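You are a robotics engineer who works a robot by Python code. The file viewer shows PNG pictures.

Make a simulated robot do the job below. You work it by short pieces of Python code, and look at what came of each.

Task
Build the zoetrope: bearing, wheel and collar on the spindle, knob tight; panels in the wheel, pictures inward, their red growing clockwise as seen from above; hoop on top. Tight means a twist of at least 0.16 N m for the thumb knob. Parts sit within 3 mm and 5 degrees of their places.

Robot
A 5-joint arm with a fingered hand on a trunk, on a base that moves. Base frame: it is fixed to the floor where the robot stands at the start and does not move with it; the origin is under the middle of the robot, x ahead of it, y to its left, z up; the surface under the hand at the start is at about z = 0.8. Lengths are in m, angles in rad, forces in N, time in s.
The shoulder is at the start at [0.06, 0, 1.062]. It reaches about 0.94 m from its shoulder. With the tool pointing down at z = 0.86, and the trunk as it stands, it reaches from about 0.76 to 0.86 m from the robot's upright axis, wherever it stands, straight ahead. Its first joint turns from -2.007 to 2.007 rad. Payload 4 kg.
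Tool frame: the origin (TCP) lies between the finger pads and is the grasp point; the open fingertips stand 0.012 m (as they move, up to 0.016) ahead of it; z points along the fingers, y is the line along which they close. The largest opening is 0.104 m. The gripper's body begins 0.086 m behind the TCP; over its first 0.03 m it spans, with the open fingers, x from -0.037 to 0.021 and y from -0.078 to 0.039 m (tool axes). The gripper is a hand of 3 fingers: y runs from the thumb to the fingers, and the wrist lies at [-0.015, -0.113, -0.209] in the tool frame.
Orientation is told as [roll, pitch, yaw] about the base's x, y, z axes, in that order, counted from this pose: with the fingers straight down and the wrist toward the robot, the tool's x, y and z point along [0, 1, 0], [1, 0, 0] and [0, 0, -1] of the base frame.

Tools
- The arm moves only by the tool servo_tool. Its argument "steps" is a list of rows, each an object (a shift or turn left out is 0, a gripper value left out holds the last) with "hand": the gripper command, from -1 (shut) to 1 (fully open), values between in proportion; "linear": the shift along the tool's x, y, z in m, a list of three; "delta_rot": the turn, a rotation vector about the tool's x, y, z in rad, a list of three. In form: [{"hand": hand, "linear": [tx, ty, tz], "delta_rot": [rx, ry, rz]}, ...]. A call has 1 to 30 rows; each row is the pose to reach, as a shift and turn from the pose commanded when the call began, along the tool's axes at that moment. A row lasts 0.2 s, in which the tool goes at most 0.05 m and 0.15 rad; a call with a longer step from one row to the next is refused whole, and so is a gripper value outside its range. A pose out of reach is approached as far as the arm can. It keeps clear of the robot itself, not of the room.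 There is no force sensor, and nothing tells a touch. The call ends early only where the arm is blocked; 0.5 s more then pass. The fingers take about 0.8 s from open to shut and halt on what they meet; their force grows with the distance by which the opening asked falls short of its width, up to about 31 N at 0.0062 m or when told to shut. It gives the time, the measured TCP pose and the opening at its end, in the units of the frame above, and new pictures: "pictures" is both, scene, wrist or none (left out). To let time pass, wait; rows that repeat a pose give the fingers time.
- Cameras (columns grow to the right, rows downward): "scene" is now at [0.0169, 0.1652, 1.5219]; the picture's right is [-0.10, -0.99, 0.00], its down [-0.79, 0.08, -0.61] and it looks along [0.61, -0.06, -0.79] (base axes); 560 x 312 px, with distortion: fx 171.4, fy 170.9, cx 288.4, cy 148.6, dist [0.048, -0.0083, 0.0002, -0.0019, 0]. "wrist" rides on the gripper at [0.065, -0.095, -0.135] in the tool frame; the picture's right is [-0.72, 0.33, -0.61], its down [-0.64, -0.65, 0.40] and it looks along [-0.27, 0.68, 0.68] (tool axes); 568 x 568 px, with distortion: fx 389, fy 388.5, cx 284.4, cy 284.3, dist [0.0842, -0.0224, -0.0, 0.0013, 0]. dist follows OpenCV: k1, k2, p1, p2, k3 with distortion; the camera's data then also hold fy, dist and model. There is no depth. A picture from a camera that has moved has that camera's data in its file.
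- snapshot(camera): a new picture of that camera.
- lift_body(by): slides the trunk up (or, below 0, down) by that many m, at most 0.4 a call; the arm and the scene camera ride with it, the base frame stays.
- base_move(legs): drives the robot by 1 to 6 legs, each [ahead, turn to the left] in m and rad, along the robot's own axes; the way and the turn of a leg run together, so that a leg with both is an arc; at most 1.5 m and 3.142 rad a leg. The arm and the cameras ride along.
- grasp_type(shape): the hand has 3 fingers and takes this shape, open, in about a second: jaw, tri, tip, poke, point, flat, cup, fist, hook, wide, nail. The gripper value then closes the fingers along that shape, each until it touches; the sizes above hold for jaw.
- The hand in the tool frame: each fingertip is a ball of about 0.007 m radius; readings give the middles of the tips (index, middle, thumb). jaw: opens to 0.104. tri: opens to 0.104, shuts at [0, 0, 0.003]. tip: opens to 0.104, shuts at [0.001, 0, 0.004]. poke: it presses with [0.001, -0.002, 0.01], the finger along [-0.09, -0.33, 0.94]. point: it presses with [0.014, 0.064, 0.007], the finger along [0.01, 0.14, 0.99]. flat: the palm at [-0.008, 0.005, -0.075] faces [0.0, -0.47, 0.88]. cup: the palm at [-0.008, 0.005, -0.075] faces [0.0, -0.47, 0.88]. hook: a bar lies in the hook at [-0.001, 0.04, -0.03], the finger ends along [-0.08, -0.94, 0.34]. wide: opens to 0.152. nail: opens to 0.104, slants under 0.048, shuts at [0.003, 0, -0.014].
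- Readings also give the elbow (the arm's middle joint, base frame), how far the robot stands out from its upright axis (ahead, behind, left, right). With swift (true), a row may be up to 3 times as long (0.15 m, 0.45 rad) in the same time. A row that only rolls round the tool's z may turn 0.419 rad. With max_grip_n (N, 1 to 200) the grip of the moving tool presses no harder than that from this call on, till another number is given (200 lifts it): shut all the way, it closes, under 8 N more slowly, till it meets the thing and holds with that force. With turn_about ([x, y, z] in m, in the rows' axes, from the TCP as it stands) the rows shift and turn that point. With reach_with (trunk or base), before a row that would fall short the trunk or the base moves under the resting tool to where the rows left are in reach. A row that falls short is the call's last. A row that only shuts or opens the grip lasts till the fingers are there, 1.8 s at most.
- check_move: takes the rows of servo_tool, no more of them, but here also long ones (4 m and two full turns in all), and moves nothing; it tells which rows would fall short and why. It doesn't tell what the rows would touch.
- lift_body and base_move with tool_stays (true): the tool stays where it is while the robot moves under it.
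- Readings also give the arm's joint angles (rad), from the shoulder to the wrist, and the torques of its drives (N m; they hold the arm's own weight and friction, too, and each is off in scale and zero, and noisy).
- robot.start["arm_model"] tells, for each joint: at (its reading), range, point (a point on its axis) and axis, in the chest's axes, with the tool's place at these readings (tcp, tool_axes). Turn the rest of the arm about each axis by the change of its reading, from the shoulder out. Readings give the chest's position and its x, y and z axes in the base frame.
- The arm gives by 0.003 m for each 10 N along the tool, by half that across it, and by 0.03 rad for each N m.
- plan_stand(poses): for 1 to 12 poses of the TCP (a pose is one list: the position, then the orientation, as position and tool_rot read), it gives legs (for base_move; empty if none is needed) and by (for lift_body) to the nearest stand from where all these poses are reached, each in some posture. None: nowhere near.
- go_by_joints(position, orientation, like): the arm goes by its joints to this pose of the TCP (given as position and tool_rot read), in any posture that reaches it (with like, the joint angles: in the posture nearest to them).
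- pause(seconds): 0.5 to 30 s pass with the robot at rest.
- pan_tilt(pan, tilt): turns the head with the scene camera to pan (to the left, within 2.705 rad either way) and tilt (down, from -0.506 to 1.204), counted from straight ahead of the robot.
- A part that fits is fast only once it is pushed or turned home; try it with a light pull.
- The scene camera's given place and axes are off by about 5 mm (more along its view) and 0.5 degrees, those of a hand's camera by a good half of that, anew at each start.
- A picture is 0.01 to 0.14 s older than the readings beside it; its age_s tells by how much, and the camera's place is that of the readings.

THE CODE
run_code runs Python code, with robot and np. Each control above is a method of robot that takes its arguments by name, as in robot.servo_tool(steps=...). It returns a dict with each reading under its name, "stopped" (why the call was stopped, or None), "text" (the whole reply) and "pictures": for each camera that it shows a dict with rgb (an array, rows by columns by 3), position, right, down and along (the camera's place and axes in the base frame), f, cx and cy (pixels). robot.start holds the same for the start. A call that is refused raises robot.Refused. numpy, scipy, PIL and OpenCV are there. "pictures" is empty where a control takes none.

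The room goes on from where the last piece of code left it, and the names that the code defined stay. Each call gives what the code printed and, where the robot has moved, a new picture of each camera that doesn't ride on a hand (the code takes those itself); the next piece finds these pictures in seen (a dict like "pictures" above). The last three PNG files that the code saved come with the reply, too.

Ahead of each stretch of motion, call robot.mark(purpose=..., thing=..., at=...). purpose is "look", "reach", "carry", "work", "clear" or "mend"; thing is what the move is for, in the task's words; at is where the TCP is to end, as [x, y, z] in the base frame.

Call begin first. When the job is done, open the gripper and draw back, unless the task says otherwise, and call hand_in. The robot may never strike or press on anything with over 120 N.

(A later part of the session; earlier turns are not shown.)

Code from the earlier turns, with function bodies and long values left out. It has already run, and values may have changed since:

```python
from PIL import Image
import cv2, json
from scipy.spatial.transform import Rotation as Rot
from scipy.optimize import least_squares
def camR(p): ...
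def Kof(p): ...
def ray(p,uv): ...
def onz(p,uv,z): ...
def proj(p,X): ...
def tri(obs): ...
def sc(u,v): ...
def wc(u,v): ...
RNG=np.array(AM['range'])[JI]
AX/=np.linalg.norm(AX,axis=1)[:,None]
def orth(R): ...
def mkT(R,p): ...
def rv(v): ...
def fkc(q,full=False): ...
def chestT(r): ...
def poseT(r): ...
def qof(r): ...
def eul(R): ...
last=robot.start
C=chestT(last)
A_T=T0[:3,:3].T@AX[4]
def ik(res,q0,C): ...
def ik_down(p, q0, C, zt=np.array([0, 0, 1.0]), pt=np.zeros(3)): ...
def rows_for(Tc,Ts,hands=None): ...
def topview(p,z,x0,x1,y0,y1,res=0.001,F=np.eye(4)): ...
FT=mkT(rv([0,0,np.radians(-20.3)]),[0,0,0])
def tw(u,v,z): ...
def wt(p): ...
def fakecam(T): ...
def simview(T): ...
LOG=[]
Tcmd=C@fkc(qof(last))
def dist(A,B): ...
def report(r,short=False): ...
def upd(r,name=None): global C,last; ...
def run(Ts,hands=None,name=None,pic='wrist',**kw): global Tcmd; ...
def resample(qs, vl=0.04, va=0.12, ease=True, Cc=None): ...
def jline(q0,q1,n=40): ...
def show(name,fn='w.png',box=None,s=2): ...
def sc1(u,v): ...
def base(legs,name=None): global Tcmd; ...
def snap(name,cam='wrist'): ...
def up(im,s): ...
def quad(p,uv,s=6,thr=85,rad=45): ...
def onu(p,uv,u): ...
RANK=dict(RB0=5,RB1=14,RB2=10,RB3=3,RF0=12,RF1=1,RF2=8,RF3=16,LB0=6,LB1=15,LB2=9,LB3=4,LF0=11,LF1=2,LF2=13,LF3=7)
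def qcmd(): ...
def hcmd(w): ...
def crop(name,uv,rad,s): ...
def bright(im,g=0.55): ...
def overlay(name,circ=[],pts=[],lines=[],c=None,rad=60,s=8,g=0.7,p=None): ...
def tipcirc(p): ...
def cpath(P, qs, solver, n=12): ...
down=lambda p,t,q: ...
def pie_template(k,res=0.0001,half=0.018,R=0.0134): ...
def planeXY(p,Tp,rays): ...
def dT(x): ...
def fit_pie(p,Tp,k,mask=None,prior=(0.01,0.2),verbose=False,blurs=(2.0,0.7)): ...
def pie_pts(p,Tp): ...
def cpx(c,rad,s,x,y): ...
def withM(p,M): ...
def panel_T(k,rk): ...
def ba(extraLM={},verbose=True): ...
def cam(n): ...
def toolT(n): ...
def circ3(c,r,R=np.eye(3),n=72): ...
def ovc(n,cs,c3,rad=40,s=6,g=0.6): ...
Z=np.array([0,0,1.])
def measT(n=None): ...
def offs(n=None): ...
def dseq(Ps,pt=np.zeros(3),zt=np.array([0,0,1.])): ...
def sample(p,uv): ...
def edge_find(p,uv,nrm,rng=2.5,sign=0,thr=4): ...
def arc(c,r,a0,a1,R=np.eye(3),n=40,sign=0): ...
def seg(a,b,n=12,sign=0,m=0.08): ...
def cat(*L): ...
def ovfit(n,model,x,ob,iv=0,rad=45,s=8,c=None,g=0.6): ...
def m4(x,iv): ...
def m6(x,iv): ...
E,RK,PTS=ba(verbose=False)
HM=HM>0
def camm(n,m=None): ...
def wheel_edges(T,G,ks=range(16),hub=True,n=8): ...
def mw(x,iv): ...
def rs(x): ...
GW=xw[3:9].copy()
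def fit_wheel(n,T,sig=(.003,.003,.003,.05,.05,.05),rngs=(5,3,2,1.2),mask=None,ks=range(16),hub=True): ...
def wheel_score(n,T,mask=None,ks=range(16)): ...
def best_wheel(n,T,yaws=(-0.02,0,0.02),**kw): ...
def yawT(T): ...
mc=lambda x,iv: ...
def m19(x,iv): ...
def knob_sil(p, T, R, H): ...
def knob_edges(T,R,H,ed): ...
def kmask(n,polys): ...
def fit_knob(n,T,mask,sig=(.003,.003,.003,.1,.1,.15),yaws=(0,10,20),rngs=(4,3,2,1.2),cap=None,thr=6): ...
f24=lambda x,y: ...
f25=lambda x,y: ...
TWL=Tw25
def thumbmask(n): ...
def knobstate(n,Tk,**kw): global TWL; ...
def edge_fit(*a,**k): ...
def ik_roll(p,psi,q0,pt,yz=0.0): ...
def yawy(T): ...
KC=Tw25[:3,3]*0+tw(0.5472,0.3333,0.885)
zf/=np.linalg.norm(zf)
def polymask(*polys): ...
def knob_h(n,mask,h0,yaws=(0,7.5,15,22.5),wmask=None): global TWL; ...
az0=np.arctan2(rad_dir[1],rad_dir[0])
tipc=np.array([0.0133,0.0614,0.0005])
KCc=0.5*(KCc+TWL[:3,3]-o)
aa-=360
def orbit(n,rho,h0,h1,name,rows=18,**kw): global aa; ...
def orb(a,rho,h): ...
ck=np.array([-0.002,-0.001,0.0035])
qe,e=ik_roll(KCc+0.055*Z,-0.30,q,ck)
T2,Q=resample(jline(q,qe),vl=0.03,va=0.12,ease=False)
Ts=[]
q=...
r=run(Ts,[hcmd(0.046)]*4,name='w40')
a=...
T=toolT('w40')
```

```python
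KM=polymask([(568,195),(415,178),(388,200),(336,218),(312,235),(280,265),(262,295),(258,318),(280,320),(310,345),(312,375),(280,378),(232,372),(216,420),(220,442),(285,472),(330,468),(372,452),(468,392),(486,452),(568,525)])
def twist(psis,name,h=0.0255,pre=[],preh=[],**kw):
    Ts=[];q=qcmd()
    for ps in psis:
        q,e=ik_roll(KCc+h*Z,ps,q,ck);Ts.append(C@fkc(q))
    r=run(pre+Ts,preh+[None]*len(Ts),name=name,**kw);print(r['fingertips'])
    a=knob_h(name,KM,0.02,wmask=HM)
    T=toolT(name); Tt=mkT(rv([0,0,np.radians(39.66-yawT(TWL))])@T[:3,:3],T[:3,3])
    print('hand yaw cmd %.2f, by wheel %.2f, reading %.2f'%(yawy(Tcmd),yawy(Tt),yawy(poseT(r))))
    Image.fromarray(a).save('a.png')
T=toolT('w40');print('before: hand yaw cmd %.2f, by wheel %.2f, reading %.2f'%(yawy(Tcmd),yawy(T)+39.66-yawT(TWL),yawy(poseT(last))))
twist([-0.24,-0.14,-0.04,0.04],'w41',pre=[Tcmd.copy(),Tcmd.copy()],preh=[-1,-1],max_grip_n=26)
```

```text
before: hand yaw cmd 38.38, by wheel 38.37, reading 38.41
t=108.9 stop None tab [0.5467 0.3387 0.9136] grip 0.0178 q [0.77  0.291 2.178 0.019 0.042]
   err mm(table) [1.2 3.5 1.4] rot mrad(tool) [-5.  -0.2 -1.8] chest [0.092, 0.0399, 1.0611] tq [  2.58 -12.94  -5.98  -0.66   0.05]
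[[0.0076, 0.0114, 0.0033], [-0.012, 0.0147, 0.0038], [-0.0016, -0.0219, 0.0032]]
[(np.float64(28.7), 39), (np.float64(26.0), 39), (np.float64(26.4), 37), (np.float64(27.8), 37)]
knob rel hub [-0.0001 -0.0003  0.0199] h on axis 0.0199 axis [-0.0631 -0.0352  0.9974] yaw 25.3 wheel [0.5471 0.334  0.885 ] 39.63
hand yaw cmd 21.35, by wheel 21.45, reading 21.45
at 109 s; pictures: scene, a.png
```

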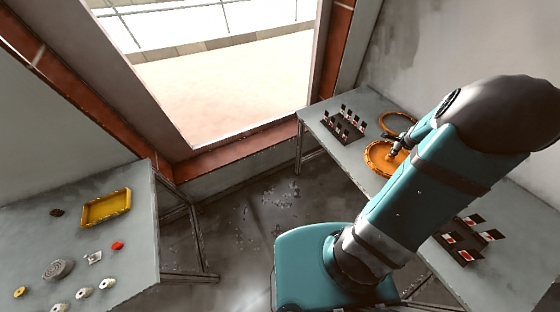

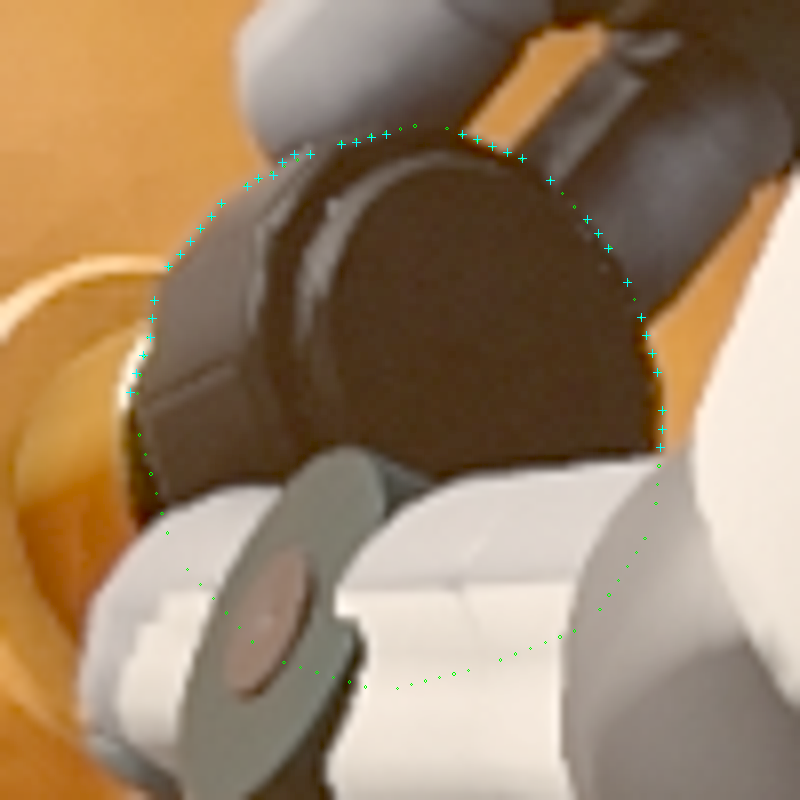

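```python
twist([0.13,0.22,0.30],'w42')
def knobtorque(r,base=(-0.6,0.08)):
    q=qof(r);T,pts=fkc(q,True); c=(T@np.r_[ck,1])[:3]
    a=T[:3,:3]@A_T; rr=c-pts[0]; rr[2]=0; lat=np.cross(Z,rr/np.linalg.norm(rr))
    # unknown lateral force F (to the left) and torque tau (ccw from above) on the hand
    A=np.array([[np.cross(c-pts[0],lat)@AX[0],Z@AX[0]],[np.cross(c-pts[4],lat)@a,Z@a]])
    tq=np.array(r['joint torques'])[[0,6]]-base
    return np.linalg.solve(A,-tq)
for n,rr,_ in LOG:
    if n in('w28','w29','w40','w41','w42'): print(n,knobtorque(rr))
print(np.array([np.array(rr['joint torques'])[[0,6]] for n,rr,_ in LOG if n in ('w1','w2','w3','w4','w6','w7','w9','w16','w17','w19','w22','w23','w25','w26','w40')]).T)
```

```text
t=109.9 stop None tab [0.5472 0.338  0.9144] grip 0.0181 q [ 0.787  0.286  2.208 -0.023  0.297]
   err mm(table) [1.1 3.5 1.9] rot mrad(tool) [-1.1 -2.4 -4.9] chest [0.092, 0.0399, 1.0611] tq [  3.12 -11.61  -5.38  -0.39   0.02]
[[0.008, 0.0117, 0.0034], [-0.012, 0.0147, 0.0038], [-0.0016, -0.0211, 0.0028]]
[(np.float64(28.5), 39), (np.float64(28.1), 41), (np.float64(28.3), 41), (np.float64(27.7), 40)]
knob rel hub [ 0.     -0.0004  0.0197] h on axis 0.0199 axis [ 0.0013 -0.0029  1.    ] yaw 17.1 wheel [0.5462 0.334  0.8853] 39.68
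hand yaw cmd 8.46, by wheel 8.76, reading 8.73
w28 [-0.5923 -0.0655]
w29 [-2.0534 -0.0242]
w40 [0.4429 0.0101]
w41 [5.9035 0.2396]
w42 [7.0506 0.2098]
[[-0.05 -0.56 -0.13 -0.19 -0.72 -0.61 -0.82 -0.93 -0.29 -0.94 -0.24  0.01 -0.75 -0.6  -0.37]
 [ 0.01  0.13  0.04  0.02  0.13  0.12  0.07  0.05  0.07  0.15  0.1   0.07  0.14  0.06  0.07]]
at 110 s; pictures: scene, a.png
```

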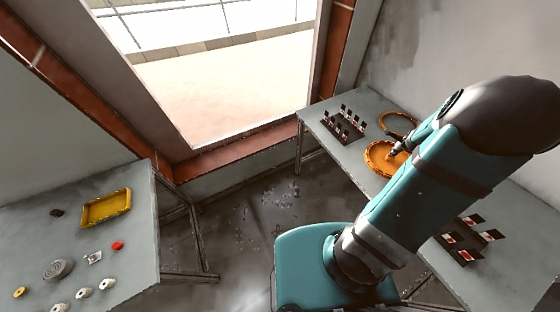

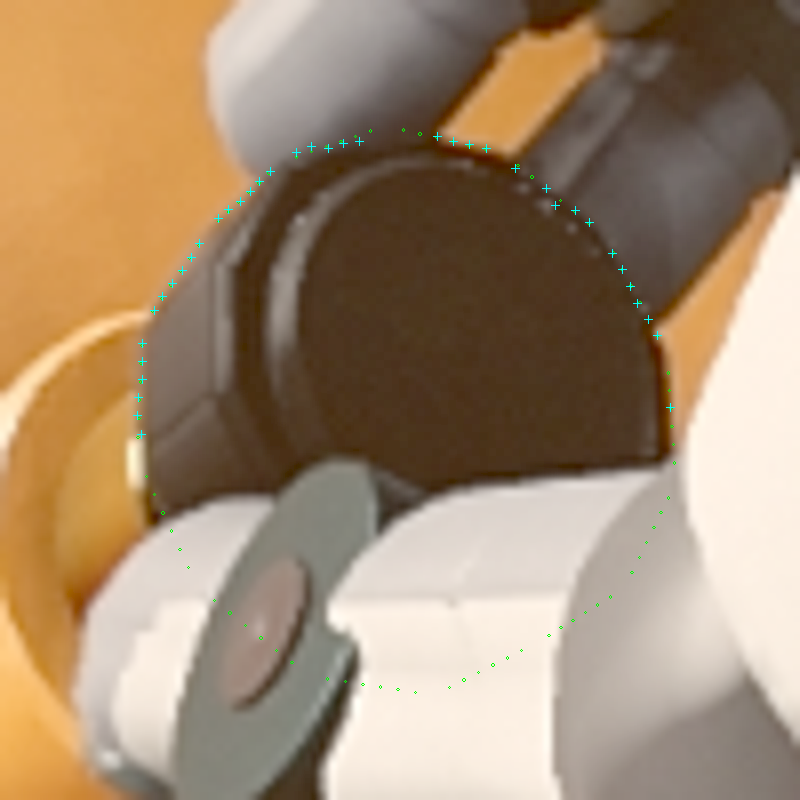

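```python
twist([0.39,0.48,0.56],'w43');print(knobtorque(last))
```

```text
t=110.9 stop None tab [0.5479 0.3379 0.9142] grip 0.0178 q [ 0.803  0.278  2.272 -0.134  0.555]
   err mm(table) [1.6 4.2 1.6] rot mrad(tool) [ 2.4 -1.1 -6.3] chest [0.0922, 0.0395, 1.0611] tq [  1.56 -11.15  -4.65  -0.11   0.22]
[[0.0064, 0.0131, 0.0045], [-0.0115, 0.0161, 0.0044], [-0.0025, -0.0209, 0.0024]]
[(np.float64(21.7), 36), (np.float64(22.5), 35), (np.float64(22.3), 35), (np.float64(22.9), 35)]
knob rel hub [ 0.0001 -0.0005  0.0195] h on axis 0.0199 axis [-0.0017  0.0047  1.    ] yaw 12.6 wheel [0.5463 0.334  0.8845] 39.65
hand yaw cmd -3.87, by wheel -3.46, reading -3.48
[3.7258 0.3071]
at 111 s; pictures: scene, a.png
```

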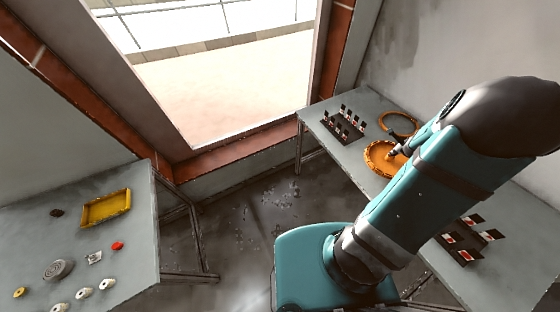

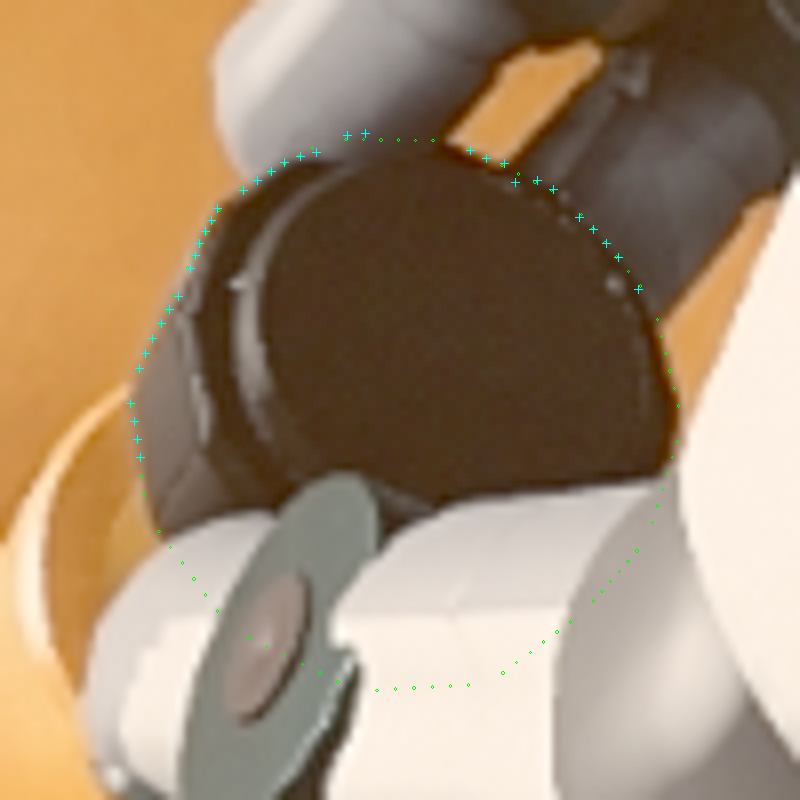

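```python
for i in range(2):
    r=robot.pause(seconds=0.5);upd(r);print(r['joint torques'],knobtorque(r),r['tool_rot'])
```

```text
[1.16, -11.45, -0.22, -4.62, -0.04, -0.36, 0.25] [2.8916 0.3207] [0.358, -0.002, -0.416]
[0.82, -11.16, -0.36, -4.79, -0.02, -0.38, 0.3] [2.1264 0.3626] [0.358, -0.002, -0.416]
at 112 s; pictures: scene
```

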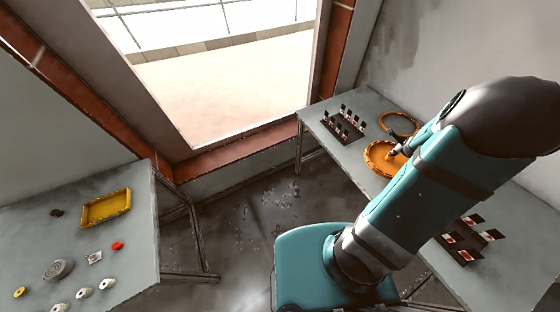

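```python
Ts=[Tcmd.copy()];q=qcmd()
for ps in (0.45,0.32,0.19,0.06,-0.07,-0.2,-0.28):
    q,e=ik_roll(KCc+0.0255*Z,ps,q,ck);Ts.append(C@fkc(q))
ck0=ck.copy()
r=run(Ts+[Ts[-1],Ts[-1]],[hcmd(0.042)]*8+[-1,-1],name='w44');print(r['fingertips'],knobtorque(r))
a=knob_h('w44',KM,0.02,wmask=HM)
twist([-0.2,-0.1,0.0,0.08],'w45');print(knobtorque(last))
```

```text
t=116.2 stop None tab [0.5461 0.3374 0.9139] grip 0.0204 q [ 0.747  0.288  2.183  0.003 -0.281]
   err mm(table) [1.5 1.7 2.1] rot mrad(tool) [ 1.4 -0.6  1.9] chest [0.0933, 0.0395, 1.0623] tq [ -0.5  -12.04  -7.18  -0.91   0.12]
[[0.005, 0.015, 0.0025], [-0.0109, 0.0159, 0.0039], [-0.0005, -0.0214, 0.0023]] [0.0894 0.0555]
[(np.float64(27.8), 41), (np.float64(26.5), 42), (np.float64(24.7), 42), (np.float64(29.1), 41)]
knob rel hub [ 0.     -0.0004  0.0197] h on axis 0.0197 axis [-0.0387 -0.0169  0.9991] yaw 17.8 wheel [0.5469 0.3336 0.8846] 39.56
t=117.5 stop None tab [0.5456 0.3383 0.9137] grip 0.0171 q [0.771 0.29  2.185 0.016 0.079]
   err mm(table) [-0.   3.2  1.4] rot mrad(tool) [-5.8  0.6 -5.2] chest [0.0932, 0.0396, 1.0623] tq [  0.35 -12.78  -7.7   -1.32   0.27]
[[0.007, 0.0129, 0.0028], [-0.0109, 0.0159, 0.0039], [-0.0051, -0.0203, 0.0021]]
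[(np.float64(29.7), 43), (np.float64(29.8), 41), (np.float64(30.7), 42), (np.float64(30.4), 43)]
knob rel hub [-0.     -0.0003  0.0198] h on axis 0.0199 axis [-0.0225 -0.0038  0.9997] yaw 16.7 wheel [0.5465 0.3333 0.8847] 39.65
hand yaw cmd 19.39, by wheel 19.60, reading 19.67
[1.3118 0.2992]
at 117 s; pictures: scene, a.png
```

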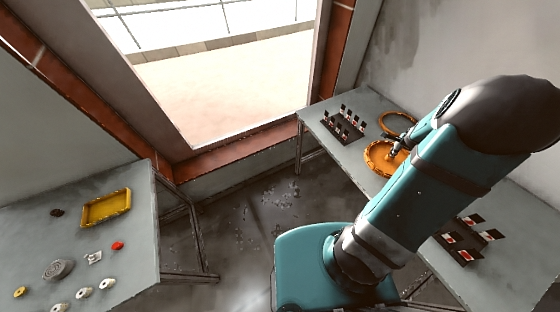

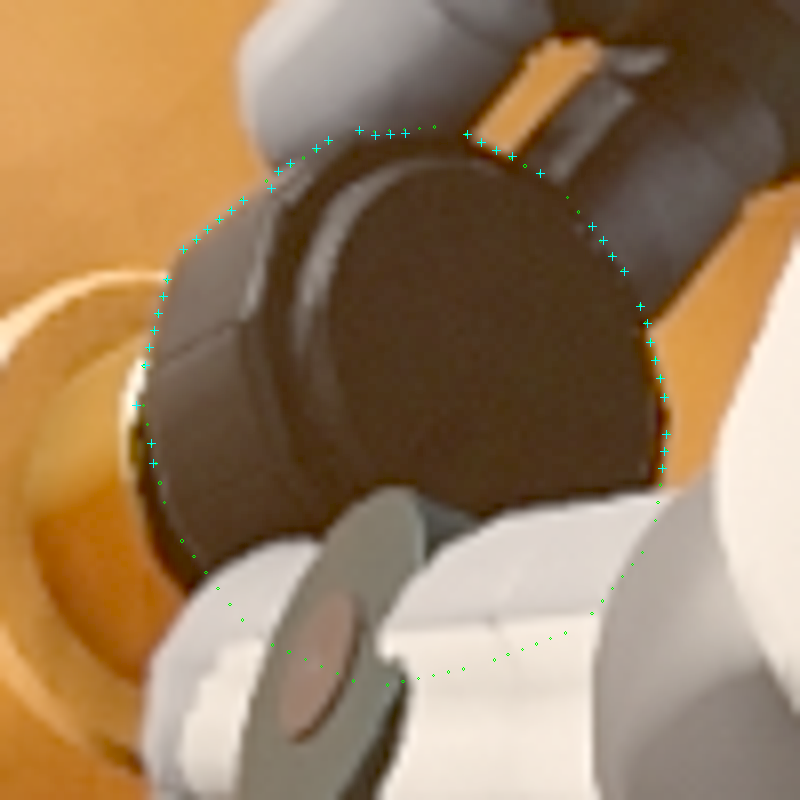

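```python
def unroll(n):
    p=cam(n);Tw,_=best_wheel(n,TWL,yaws=(-0.03,-0.015,0,0.015,0.03),hub=False,mask=HM)
    A,H=np.meshgrid(np.radians(np.arange(90,240,0.125)),np.arange(0.031,0.019,-0.0001))
    R=FT[:3,:3]@rv([0,0,np.radians(yawT(Tw)-39.66)])
    P=np.c_[0.0148*np.cos(A.ravel()),0.0148*np.sin(A.ravel())-0.0003,H.ravel()]@R.T+Tw[:3,3]
    uv=proj(p,P).astype(np.float32); t=cv2.remap(p['rgb'],uv[:,0].reshape(A.shape),uv[:,1].reshape(A.shape),cv2.INTER_CUBIC)
    t=np.clip(255*(t/90.)**0.7,0,255).astype(np.uint8)
    for a in range(90,240,10): cv2.line(t,((a-90)*8,0),((a-90)*8,10),(0,255,0));cv2.putText(t,str(a),((a-90)*8+2,12),0,0.4,(0,255,0))
    cv2.putText(t,n,(1120,100),0,0.8,(255,255,0),2)
    return t
Image.fromarray(np.vstack([unroll(n) for n in ('w40','w41','w42','w43','w44','w45')])).save('a.png')
```

```text
at 117 s; pictures: a.png
```

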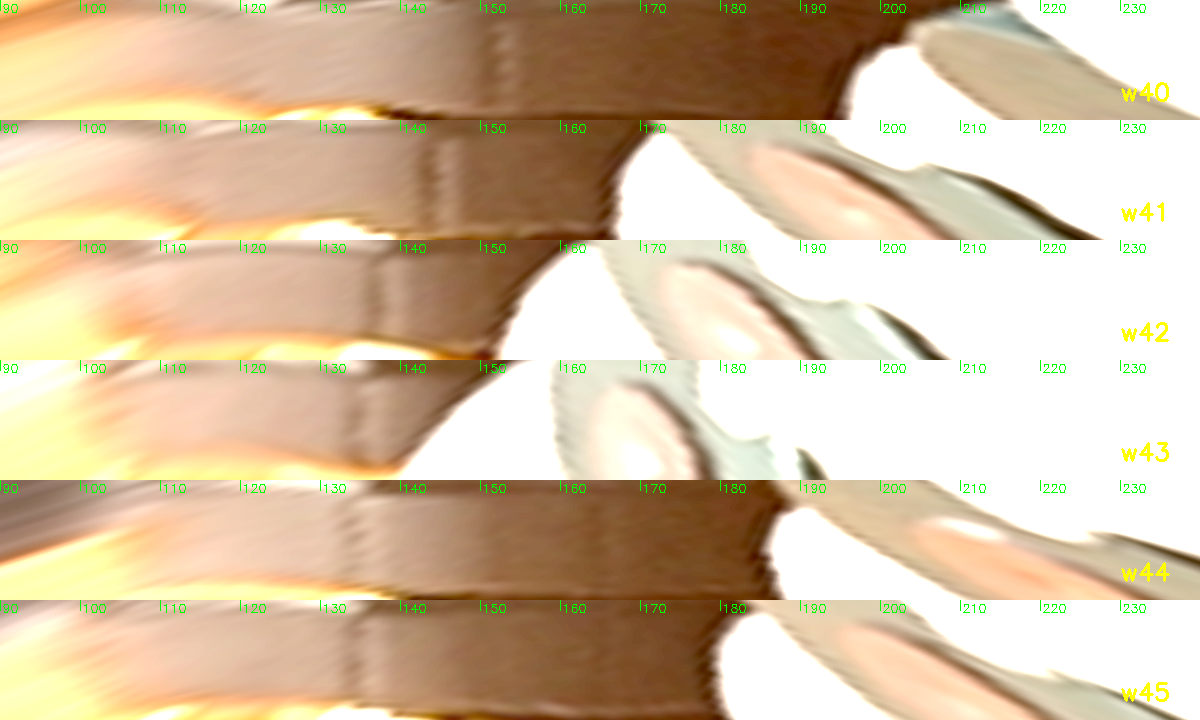

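```python
Ts=[];q=qcmd();xr=-Tcmd[:3,0].copy();xr[2]=0
for ps,d in ((0.12,0.0015),(0.17,0.003),(0.21,0.004)):
    q,e=ik_roll(KCc+0.0255*Z+xr*d,ps,q,ck);Ts.append(C@fkc(q))
r=run(Ts,name='w46',max_grip_n=31);print(r['fingertips'],knobtorque(r))
Image.fromarray(np.vstack([unroll(n) for n in ('w45','w46')])).save('a.png')
```

```text
t=118.5 stop None tab [0.5479 0.3349 0.9147] grip 0.0157 q [ 0.787  0.286  2.197 -0.005  0.204]
   err mm(table) [0.7 3.9 2.3] rot mrad(tool) [ -3.7  -0.5 -10.5] chest [0.0933, 0.0397, 1.0623] tq [ -0.44 -13.29  -7.39  -1.02   0.46]
[[0.0004, 0.0162, 0.0038], [-0.0119, 0.0139, 0.0031], [-0.0006, -0.0209, 0.0025]] [-0.5961  0.4565]
at 119 s; pictures: scene, a.png
```

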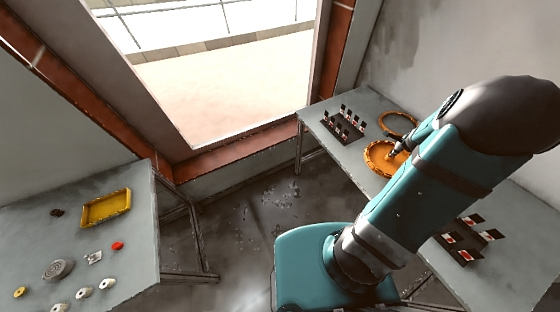

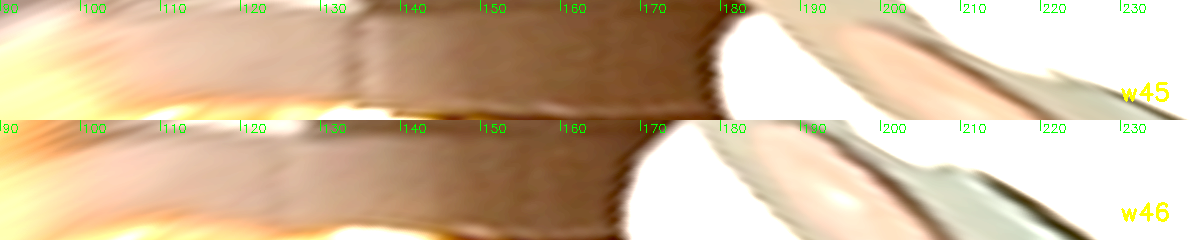

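```python
p0=Tcmd.copy();q=qcmd();Ts=[p0]
robot.mark(purpose='clear',thing='knob',at=list(map(float,KC+0.065*Z)))
for ps,h in ((0.2,0.031),(0.15,0.046),(0.08,0.064)):
    q,e=ik_roll(KCc+h*Z+xr*0.002,ps,q,ck);Ts.append(C@fkc(q))
r=run(Ts,[hcmd(0.046)]*4,name='w47');print(r['fingertips'])
a=knob_h('w47',HM,0.02)
def box_lines(Tp,top,bot,th,w=0.015):
    V=lambda x,y,z:(Tp@[x,y,z,1])[:3]
    F=[V(-w,bot,0),V(w,bot,0),V(w,top,0),V(-w,top,0),V(-w,bot,0)];B=[V(-w,bot,-th),V(w,bot,-th),V(w,top,-th),V(-w,top,-th),V(-w,bot,-th)]
    return [F,B]
ims=[]
for n,k in (('w16','LB0'),('w31','RB0'),('w3','RB0')):
    p=cam(n);Tp,e=fit_pie(p,panel_T(k,RK),RANK[k]);print(wt(Tp[:3,3]),wt(panel_T(k,RK)[:3,3]))
    Tp[:3,:3]=panel_T(k,RK)[:3,:3]
    ims.append(overlay(n,lines=[proj(p,L) for L in box_lines(Tp,0.051,-0.02,0.003)],c=proj(p,(Tp@[0,0.015,0,1])[:3]),rad=75,s=5,g=.5))
Image.fromarray(np.hstack(ims)).save('b.png');Image.fromarray(a).save('a.png')
```

```text
t=120.6 stop None tab [0.5471 0.3333 0.9535] grip 0.0464 q [0.78  0.206 2.155 0.131 0.082]
   err mm(table) [0.8 0.1 2.7] rot mrad(tool) [-3.1  3.8  1.6] chest [0.0934, 0.0396, 1.0623] tq [ -0.6  -10.86  -6.75  -0.6    0.08]
[[0.006, 0.0295, 0.0039], [-0.011, 0.03, 0.0037], [0.0, -0.0314, 0.0025]]
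[(np.float64(44.3), 51), (np.float64(44.1), 51), (np.float64(43.3), 51), (np.float64(42.6), 49)]
knob rel hub [ 0.     -0.0002  0.0195] h on axis 0.0196 axis [-0.0023  0.0005  1.    ] yaw 7.4 wheel [0.5465 0.3335 0.8848] 39.74
[0.5933 0.5532 0.8396] [0.5915 0.5504 0.8411]
[0.6023 0.1135 0.8367] [0.5974 0.1178 0.8411]
[0.5989 0.1156 0.8389] [0.5974 0.1178 0.8411]
at 121 s; pictures: scene, a.png
```

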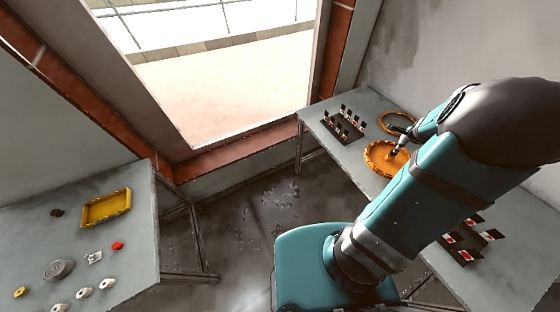

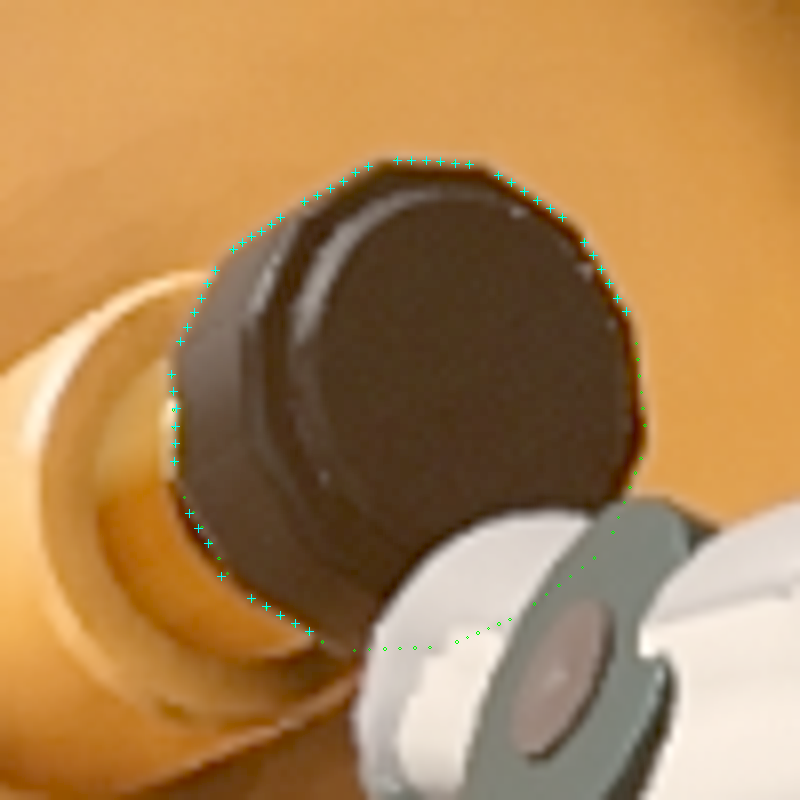

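```python
Image.fromarray(np.hstack(ims[:2])).save('b.png')
PTOP=0.051;PTH=0.003;GD=0.012
GP=np.array([0,PTOP-GD,-PTH/2])            # grip point in the panel frame
GT=np.array([-0.0022,-0.0003,0.0035])      # the same point in the tool frame
RS=0.0972;PBOT=-0.033
def slot_T(Tw,ang,depth=0.012):
    # panel frame when seated in the pocket at angle ang (rad) of the wheel frame
    A=Tw@mkT(rv([0,0,ang]),[0,0,GW[3]])
    return A@mkT(np.array([[0,-1,0],[0,0,1],[-1,0,0.]]).T,[RS-PTH/2,0,-depth-PBOT])
def ik_grip(Tp,q0,Cc=None,up=0.0):
    Cc=C if Cc is None else Cc
    g=(Tp@np.r_[GP,1])[:3]+up*Z; n=-Tp[:3,2]
    return ik(lambda T:np.r_[T[:3,3]+T[:3,:3]@GT-g,0.3*(T[:3,1]-n)],q0,Cc)
def ik_panel(Tp,H,q0,Cc=None,w=(1,1,1)):
    # H: panel in the tool frame; the panel's bottom middle goes exactly to its place
    Cc=C if Cc is None else Cc; b=np.array([0,PBOT,-PTH/2,1])
    def res(T):
        P=T@H; return np.r_[3*(P@b-Tp@b)[:3],0.1*np.array(w)*Rot.from_matrix(Tp[:3,:3].T@P[:3,:3]).as_rotvec()]
    q,e=ik(res,q0,Cc); P=Cc@fkc(q)@H
    return q,np.degrees(Rot.from_matrix(Tp[:3,:3].T@P[:3,:3]).as_rotvec()),np.linalg.norm((P@b-Tp@b)[:3])
TW0=mkT(FT[:3,:3],KC)
def best_s(H,q0,Cc=None):
    Cc=C if Cc is None else Cc
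    def res(x):
        D=np.linalg.inv(slot_T(TW0,x[5]))@Cc@fkc(x[:5])@H; return np.r_[D[:3,3],0.1*Rot.from_matrix(D[:3,:3]).as_rotvec()]
    s=least_squares(res,np.r_[q0,0]);return np.degrees(s.x[5]),s.x[:5]
def table(keys,Cc):
    out={}
    for k in keys:
        Tp=panel_T(k,RK); d=Tp[:3,3]-Cc[:3,3]; j1=np.arctan2(Cc[1,0],Cc[0,0])-np.arctan2(d[1],d[0])
        q,e=ik_grip(Tp,np.array([j1,0.3,2.1,0,0]),Cc); qu,eu=ik_grip(Tp,q,Cc,0.085)
        T=Cc@fkc(q);H=np.linalg.inv(T)@Tp; s,qs=best_s(H,np.array([j1,0.4,1.9,0.2,q[4]]),Cc)
        out[k]=s
        print(k,RANK[k],'q',np.round(q,2),'err %.4f %.4f'%(e,eu),'phi %.0f'%np.degrees(np.arcsin(T[2,0])),'s %.1f W %.1f'%(s,(s+22.5*RANK[k])%360),np.round(qs,2))
    return out
SR=table([k for k in RANK if k[0]=='R'],C)
def Cat(u,v,h,z=None):
    h=np.radians(h);return FT@mkT(rv([0,0,h]),[u-0.06*np.cos(h),v-0.06*np.sin(h),C[2,3] if z is None else z])
SL=table([k for k in RANK if k[0]=='L'],Cat(0.07,0.55,70))
```

```text
RB0 5 q [ 1.21  0.37  2.17 -0.05 -0.06] err 0.0000 0.0000 phi -2 s 27.0 W 139.5 [ 0.76  0.47  1.81  0.22 -0.06]
RB1 14 q [ 1.31  0.38  2.16 -0.05 -0.19] err 0.0000 0.0000 phi -7 s 34.4 W 349.4 [ 0.73  0.47  1.82  0.2  -0.19]
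RB2 10 q [ 1.41  0.4   2.13 -0.06 -0.31] err 0.0000 0.0000 phi -11 s 41.7 W 266.7 [ 0.7   0.45  1.84  0.18 -0.31]
RB3 3 q [ 1.5   0.43  2.09 -0.07 -0.43] err 0.0000 0.0000 phi -15 s 48.6 W 116.1 [ 0.67  0.44  1.87  0.14 -0.43]
RF0 12 q [ 1.23  0.12  2.56 -0.19 -0.08] err 0.0000 0.0000 phi -3 s 28.0 W 298.0 [ 0.75  0.47  1.81  0.22 -0.08]
RF1 1 q [ 1.35  0.13  2.55 -0.2  -0.24] err 0.0000 0.0000 phi -8 s 37.5 W 60.0 [ 0.71  0.46  1.82  0.2  -0.24]
RF2 8 q [ 1.48  0.16  2.52 -0.23 -0.4 ] err 0.0000 0.0000 phi -14 s 46.5 W 226.5 [ 0.68  0.45  1.86  0.15 -0.4 ]
RF3 16 q [ 1.59  0.21  2.48 -0.27 -0.54] err 0.0000 0.0000 phi -20 s 54.8 W 54.8 [ 0.65  0.42  1.92  0.08 -0.54]
LB0 6 q [ 1.24  0.42  2.1  -0.02 -0.04] err 0.0000 0.0000 phi -1 s -23.3 W 111.7 [ 1.66  0.54  1.7   0.26 -0.04]
LB1 15 q [ 1.14  0.42  2.1  -0.02  0.08] err 0.0000 0.0000 phi 3 s -30.5 W 307.0 [1.69 0.53 1.71 0.25 0.08]
LB2 9 q [ 1.05  0.43  2.08 -0.03  0.2 ] err 0.0000 0.0000 phi 7 s -37.6 W 164.9 [1.72 0.52 1.73 0.23 0.2 ]
LB3 4 q [ 0.95  0.46  2.05 -0.04  0.32] err 0.0000 0.0000 phi 11 s -44.4 W 45.6 [1.74 0.51 1.77 0.19 0.32]
LF0 11 q [ 1.25  0.17  2.5  -0.17 -0.05] err 0.0000 0.0000 phi -2 s -22.7 W 224.8 [ 1.66  0.54  1.7   0.26 -0.05]
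LF1 2 q [ 1.13  0.17  2.49 -0.17  0.1 ] err 0.0000 0.0000 phi 4 s -31.8 W 13.2 [1.69 0.53 1.71 0.25 0.1 ]
LF2 13 q [ 1.    0.2   2.48 -0.19  0.26] err 0.0000 0.0000 phi 9 s -40.7 W 251.8 [1.73 0.52 1.74 0.22 0.26]
LF3 7 q [ 0.89  0.23  2.45 -0.23  0.41] err 0.0000 0.0000 phi 14 s -49.1 W 108.4 [1.76 0.5  1.8  0.16 0.41]
at 121 s; pictures: b.png
```

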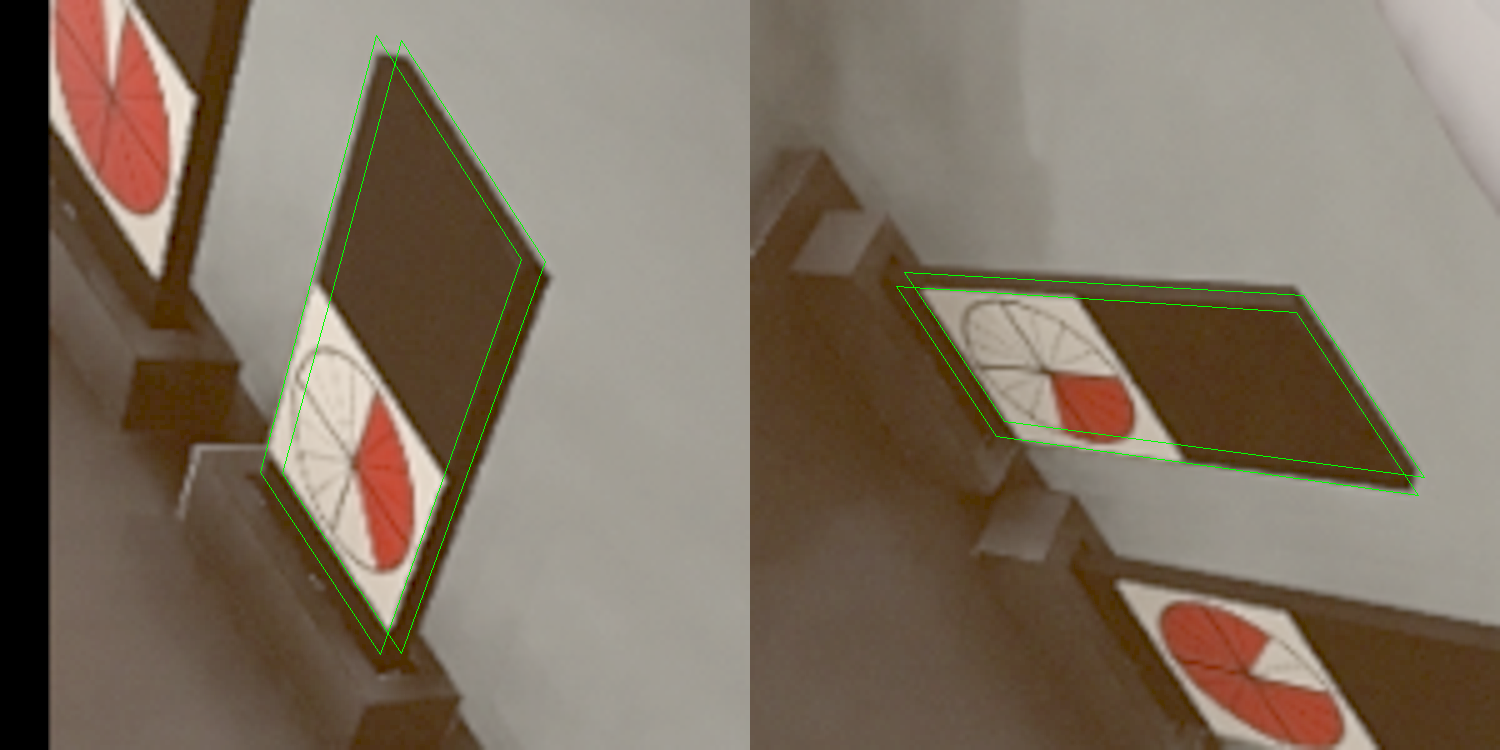

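```python
# panel thickness and top from close views
for n,k in (('w16','LB0'),('w12','LB0'),('w31','RB0'),('w3','RB0'),('w3','LB0')):
    p=cam(n);Tp,e=fit_pie(p,panel_T(k,RK),RANK[k],prior=(0.01,0.003))
    sg=1 if k[0]=='L' else -1
    def mp(x,iv):
        V=lambda a,b,c:(Tp@dT([0,0,0,x[2],0,0])@[a,b,c,1])[:3]; w=0.015*sg
        return cat(seg(V(-w,0.018,0),V(-w,x[0],0)),seg(V(-w,x[0],-x[1]),V(w,x[0],-x[1])),seg(V(w,x[0],-x[1]),V(w,-0.005,-x[1]),20))
    x,ob=edge_fit([p],mp,[0.050,0.004,0],[.002,.002,.02],rngs=(3,2,1.2),thr=10);print(n,k,x)
def ang_dir(a): return FT[:3,:3]@np.array([np.cos(np.radians(a)),np.sin(np.radians(a)),0])
def ik_ring(cen,a,h,q0,mis=0.0,rad=None,gt=None):
    rad=RS if rad is None else rad; gt=GT if gt is None else gt
    g=cen+ang_dir(a)*rad+h*Z; n=ang_dir(a+mis)
    return ik(lambda T:np.r_[T[:3,3]+T[:3,:3]@gt-g,0.3*(T[:3,1]-n)],q0,C)
KC=tw(0.5468,0.3335,0.8848);KCc=KC-tw(0.0015,0.0008,0.0018)
a0=39.7-22.5
qa,e=ik_ring(KCc,a0,0.012,qcmd());qb,e=ik_ring(KCc,a0,0.055,qa,rad=0.07)
robot.mark(purpose='work',thing='wheel',at=list(map(float,KC+ang_dir(27)*RS-0.011*Z)))
Ts,Q=resample(jline(qcmd(),qb)+jline(qb,qa),vl=0.03)
r=run(Ts,[hcmd(0.028)]*len(Ts),name='w48')
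TWL,f=best_wheel('w48',TWL,hub=False);print(wt(TWL[:3,3]),yawT(TWL))
o=toolT('w48')[:3,3]-Tcmd[:3,3];print(wt(TWL[:3,3]-o),wt(KCc))
show('w48')
```

```text
w16 LB0 [ 0.0486  0.0042 -0.0072]
w12 LB0 [ 0.048   0.0041 -0.0203]
w31 RB0 [0.0495 0.0043 0.0033]
w3 RB0 [ 0.0488  0.004  -0.0052]
w3 LB0 [ 0.0484  0.0039 -0.0144]
t=122.5 stop None tab [0.6392 0.3649 0.9011] grip 0.0287 q [0.794 0.531 1.841 0.119 0.106]
   err mm(table) [1.3 1.5 2.5] rot mrad(tool) [-2.2  1.9  2.8] chest [0.0933, 0.0396, 1.0623] tq [ -0.65 -15.68  -6.11  -0.69   0.08]
[0.5474 0.3331 0.8855] 39.732687436250565
[0.5454 0.3325 0.8849] [0.5453 0.3327 0.883 ]
at 122 s; pictures: scene, w.png
```

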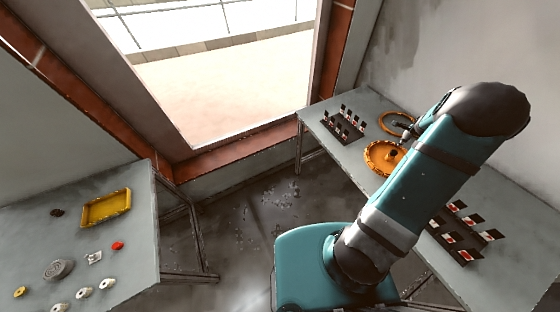

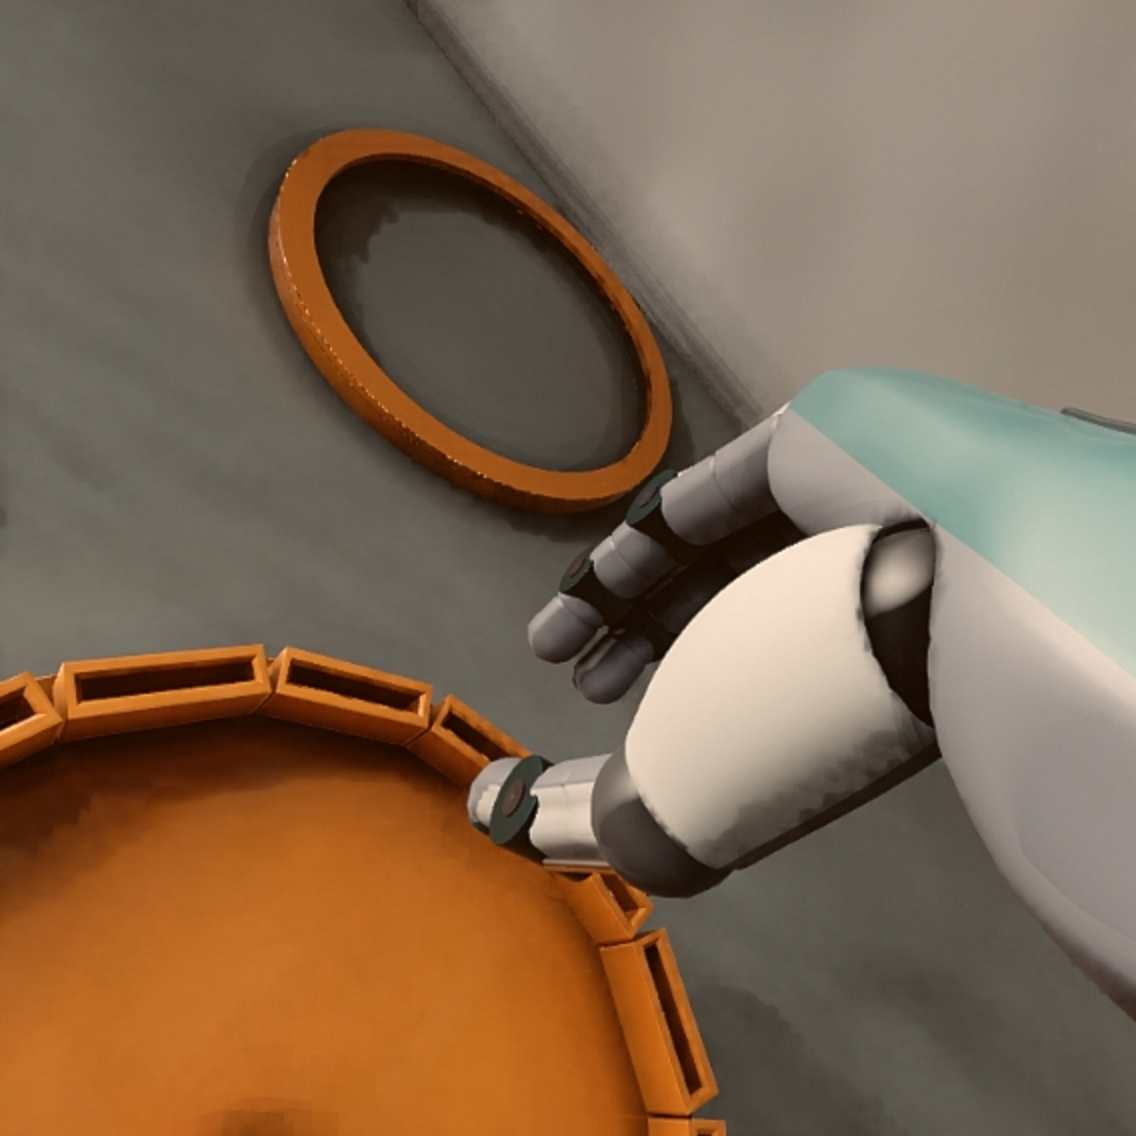

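```python
PTOP=0.049;PTH=0.004;GP=np.array([0,PTOP-GD,-PTH/2])
KCc=KC-tw(0.0014,0.001,0.0012)
def ringseq(L,**kw):
    q=qcmd();Ts=[]
    for a,h,*m in L:
        q,e=ik_ring(KCc,a,h,q,*m,**kw);Ts.append(C@fkc(q))
        if e>5e-4: print('IK!',a,h,e)
    return Ts
Ts=ringseq([(a0,-0.004),(a0,-0.0125),(a0,-0.015),(a0,-0.015)])
r=run(Ts,[hcmd(0.022)]*3+[-1],name='w49',max_grip_n=4);print(r['fingertips'])
TWL,f=best_wheel('w49',TWL,hub=False);print(wt(TWL[:3,3]),yawT(TWL))
r=run(ringseq([(a0+2,-0.015),(a0+5.5,-0.015),(a0+8.5,-0.015),(27.0,-0.015)]),name='w50');print(r['fingertips'])
TWL,f=best_wheel('w50',TWL,hub=False,yaws=np.radians(np.arange(0,12,1.2)));print(wt(TWL[:3,3]),yawT(TWL))
show('w50')
```

```text
t=124.8 stop None tab [0.6412 0.3645 0.8733] grip 0.0083 q [0.794 0.581 1.848 0.061 0.106]
   err mm(table) [3.2 1.3 1.1] rot mrad(tool) [-2.1  2.1  0.8] chest [0.0934, 0.0395, 1.0623] tq [ -0.71 -15.92  -6.01  -0.65   0.04]
[[0.0062, 0.0092, 0.0046], [-0.0106, 0.0093, 0.0037], [0.0, -0.0136, 0.0028]]
[0.5463 0.3328 0.8835] 39.29895454855278
t=126.1 stop None tab [0.6326 0.38   0.8739] grip 0.0087 q [ 0.756  0.585  1.834  0.073 -0.061]
   err mm(table) [1.4 1.1 1.9] rot mrad(tool) [-0.   2.  -1.1] chest [0.0934, 0.0395, 1.0623] tq [ -0.82 -16.12  -6.73  -0.57   0.03]
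[[0.0062, 0.0092, 0.0046], [-0.0106, 0.0093, 0.0037], [0.0, -0.0136, 0.0028]]
[0.5465 0.334  0.8833] 48.73741221764525
at 126 s; pictures: scene, w.png
```

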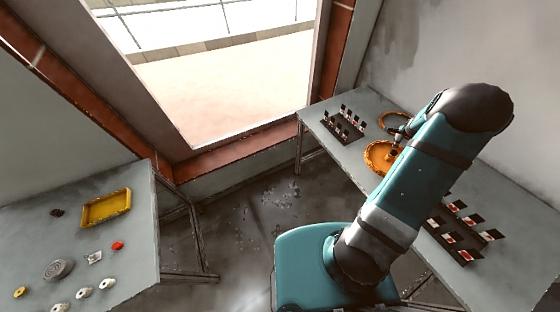

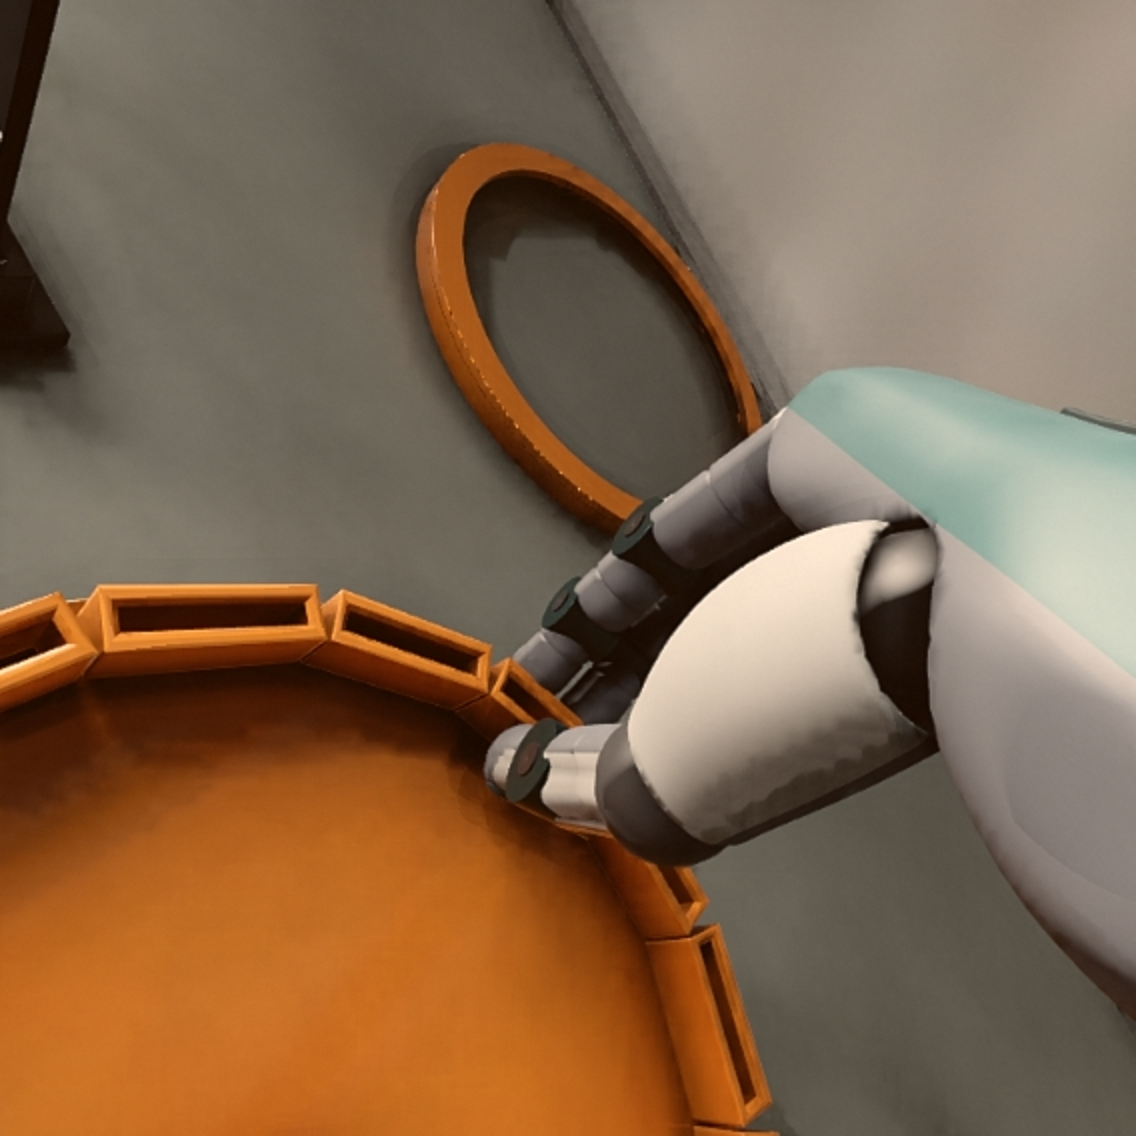

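```python
def pose_path(keys,n=14):
    # keys: joint vectors; smooth path in TCP position and in roll, with y kept level
    from scipy.interpolate import PchipInterpolator
    Tk=[C@fkc(q) for q in keys]; P=np.array([(T@np.r_[GT,1])[:3] for T in Tk])
    s=np.r_[0,np.cumsum(np.linalg.norm(np.diff(P,axis=0),axis=1)+1e-5)]; s/=s[-1]
    f=PchipInterpolator(s,np.c_[P,[q[4] for q in keys],[T[2,1] for T in Tk]]); out=[];q=keys[0]
    for t in np.unique(np.r_[np.linspace(0,1,n*(len(keys)-1)+1),s]):
        v=f(t); q,e=ik_roll(v[:3],v[3],q,GT,v[4]); out.append(q)
    out[-1]=keys[-1]
    for q in out:
        if (q<RNG[:,0]-1e-3).any() or (q>RNG[:,1]+1e-3).any(): print('LIMIT',q);break
    return out
def gpos(q): return (C@fkc(q)@np.r_[GT,1])[:3]
def qat(p,psi,q0): return ik_roll(np.array(p),psi,q0,GT)[0]
OFFR=tw(0.0014,0.0012,0.0015)
def to_pregrasp(k,name,zc=0.972,pre=[],preh=[]):
    Tp=panel_T(k,RK);Tp[:3,3]-=OFFR
    q0=qcmd();d=Tp[:3,3]-C[:3,3]; j1=np.arctan2(C[1,0],C[0,0])-np.arctan2(d[1],d[0])
    qg,e=ik_grip(Tp,np.array([j1,0.3,2.1,0,0]),up=0.027)
    a=gpos(q0);b=gpos(qg); zc=max(zc,a[2])
    mid=lambda t,z:np.r_[(a+(b-a)*t)[:2],z]
    ps=lambda t:q0[4]+(qg[4]-q0[4])*t
    keys=[q0]
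    if zc-a[2]>0.012: keys.append(qat(mid(0.0,zc-0.008),q0[4],q0))
    keys+=[qat(mid(0.2,zc),ps(.25),q0),qat(mid(0.7,zc-0.005),ps(.8),qg),qat(mid(0.96,b[2]+0.02),qg[4],qg),qg]
    Ts,Q=resample(pose_path(keys),vl=0.042)
    robot.mark(purpose='reach',thing='panel with %d red sectors'%RANK[k],at=list(map(float,b-0.027*Z)))
    return run(pre+Ts,preh+[hcmd(0.022)]*len(Ts),name=name)
robot.mark(purpose='clear',thing='wheel',at=list(map(float,Tcmd[:3,3]+0.03*Z)))
r=run(ringseq([(27,-0.015),(27,-0.009),(27,0.012)]),[hcmd(0.024)]*3,name='w51')
TWL,f=best_wheel('w51',TWL,hub=False);print(wt(TWL[:3,3]),yawT(TWL))
r=to_pregrasp('RB0','p5a',zc=0.945)
show('p5a')
```

```text
t=127.8 stop None tab [0.6341 0.3807 0.9017] grip 0.0253 q [ 0.756  0.531  1.826  0.134 -0.061]
   err mm(table) [2.9 1.9 2.7] rot mrad(tool) [-0.9  1.9  2. ] chest [0.0935, 0.0396, 1.0623] tq [ -0.62 -15.51  -6.66  -0.51   0.08]
[0.5465 0.335  0.8853] 48.99780560006413
t=130.0 stop None tab [0.5995 0.1213 0.9078] grip 0.0233 q [ 1.211  0.316  2.155  0.024 -0.065]
   err mm(table) [1.3 2.4 0.8] rot mrad(tool) [-0.2 -0.5 -5.8] chest [0.0933, 0.0395, 1.0623] tq [  0.13 -12.9   -5.67  -0.53   0.05]
at 130 s; pictures: scene, w.png
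```

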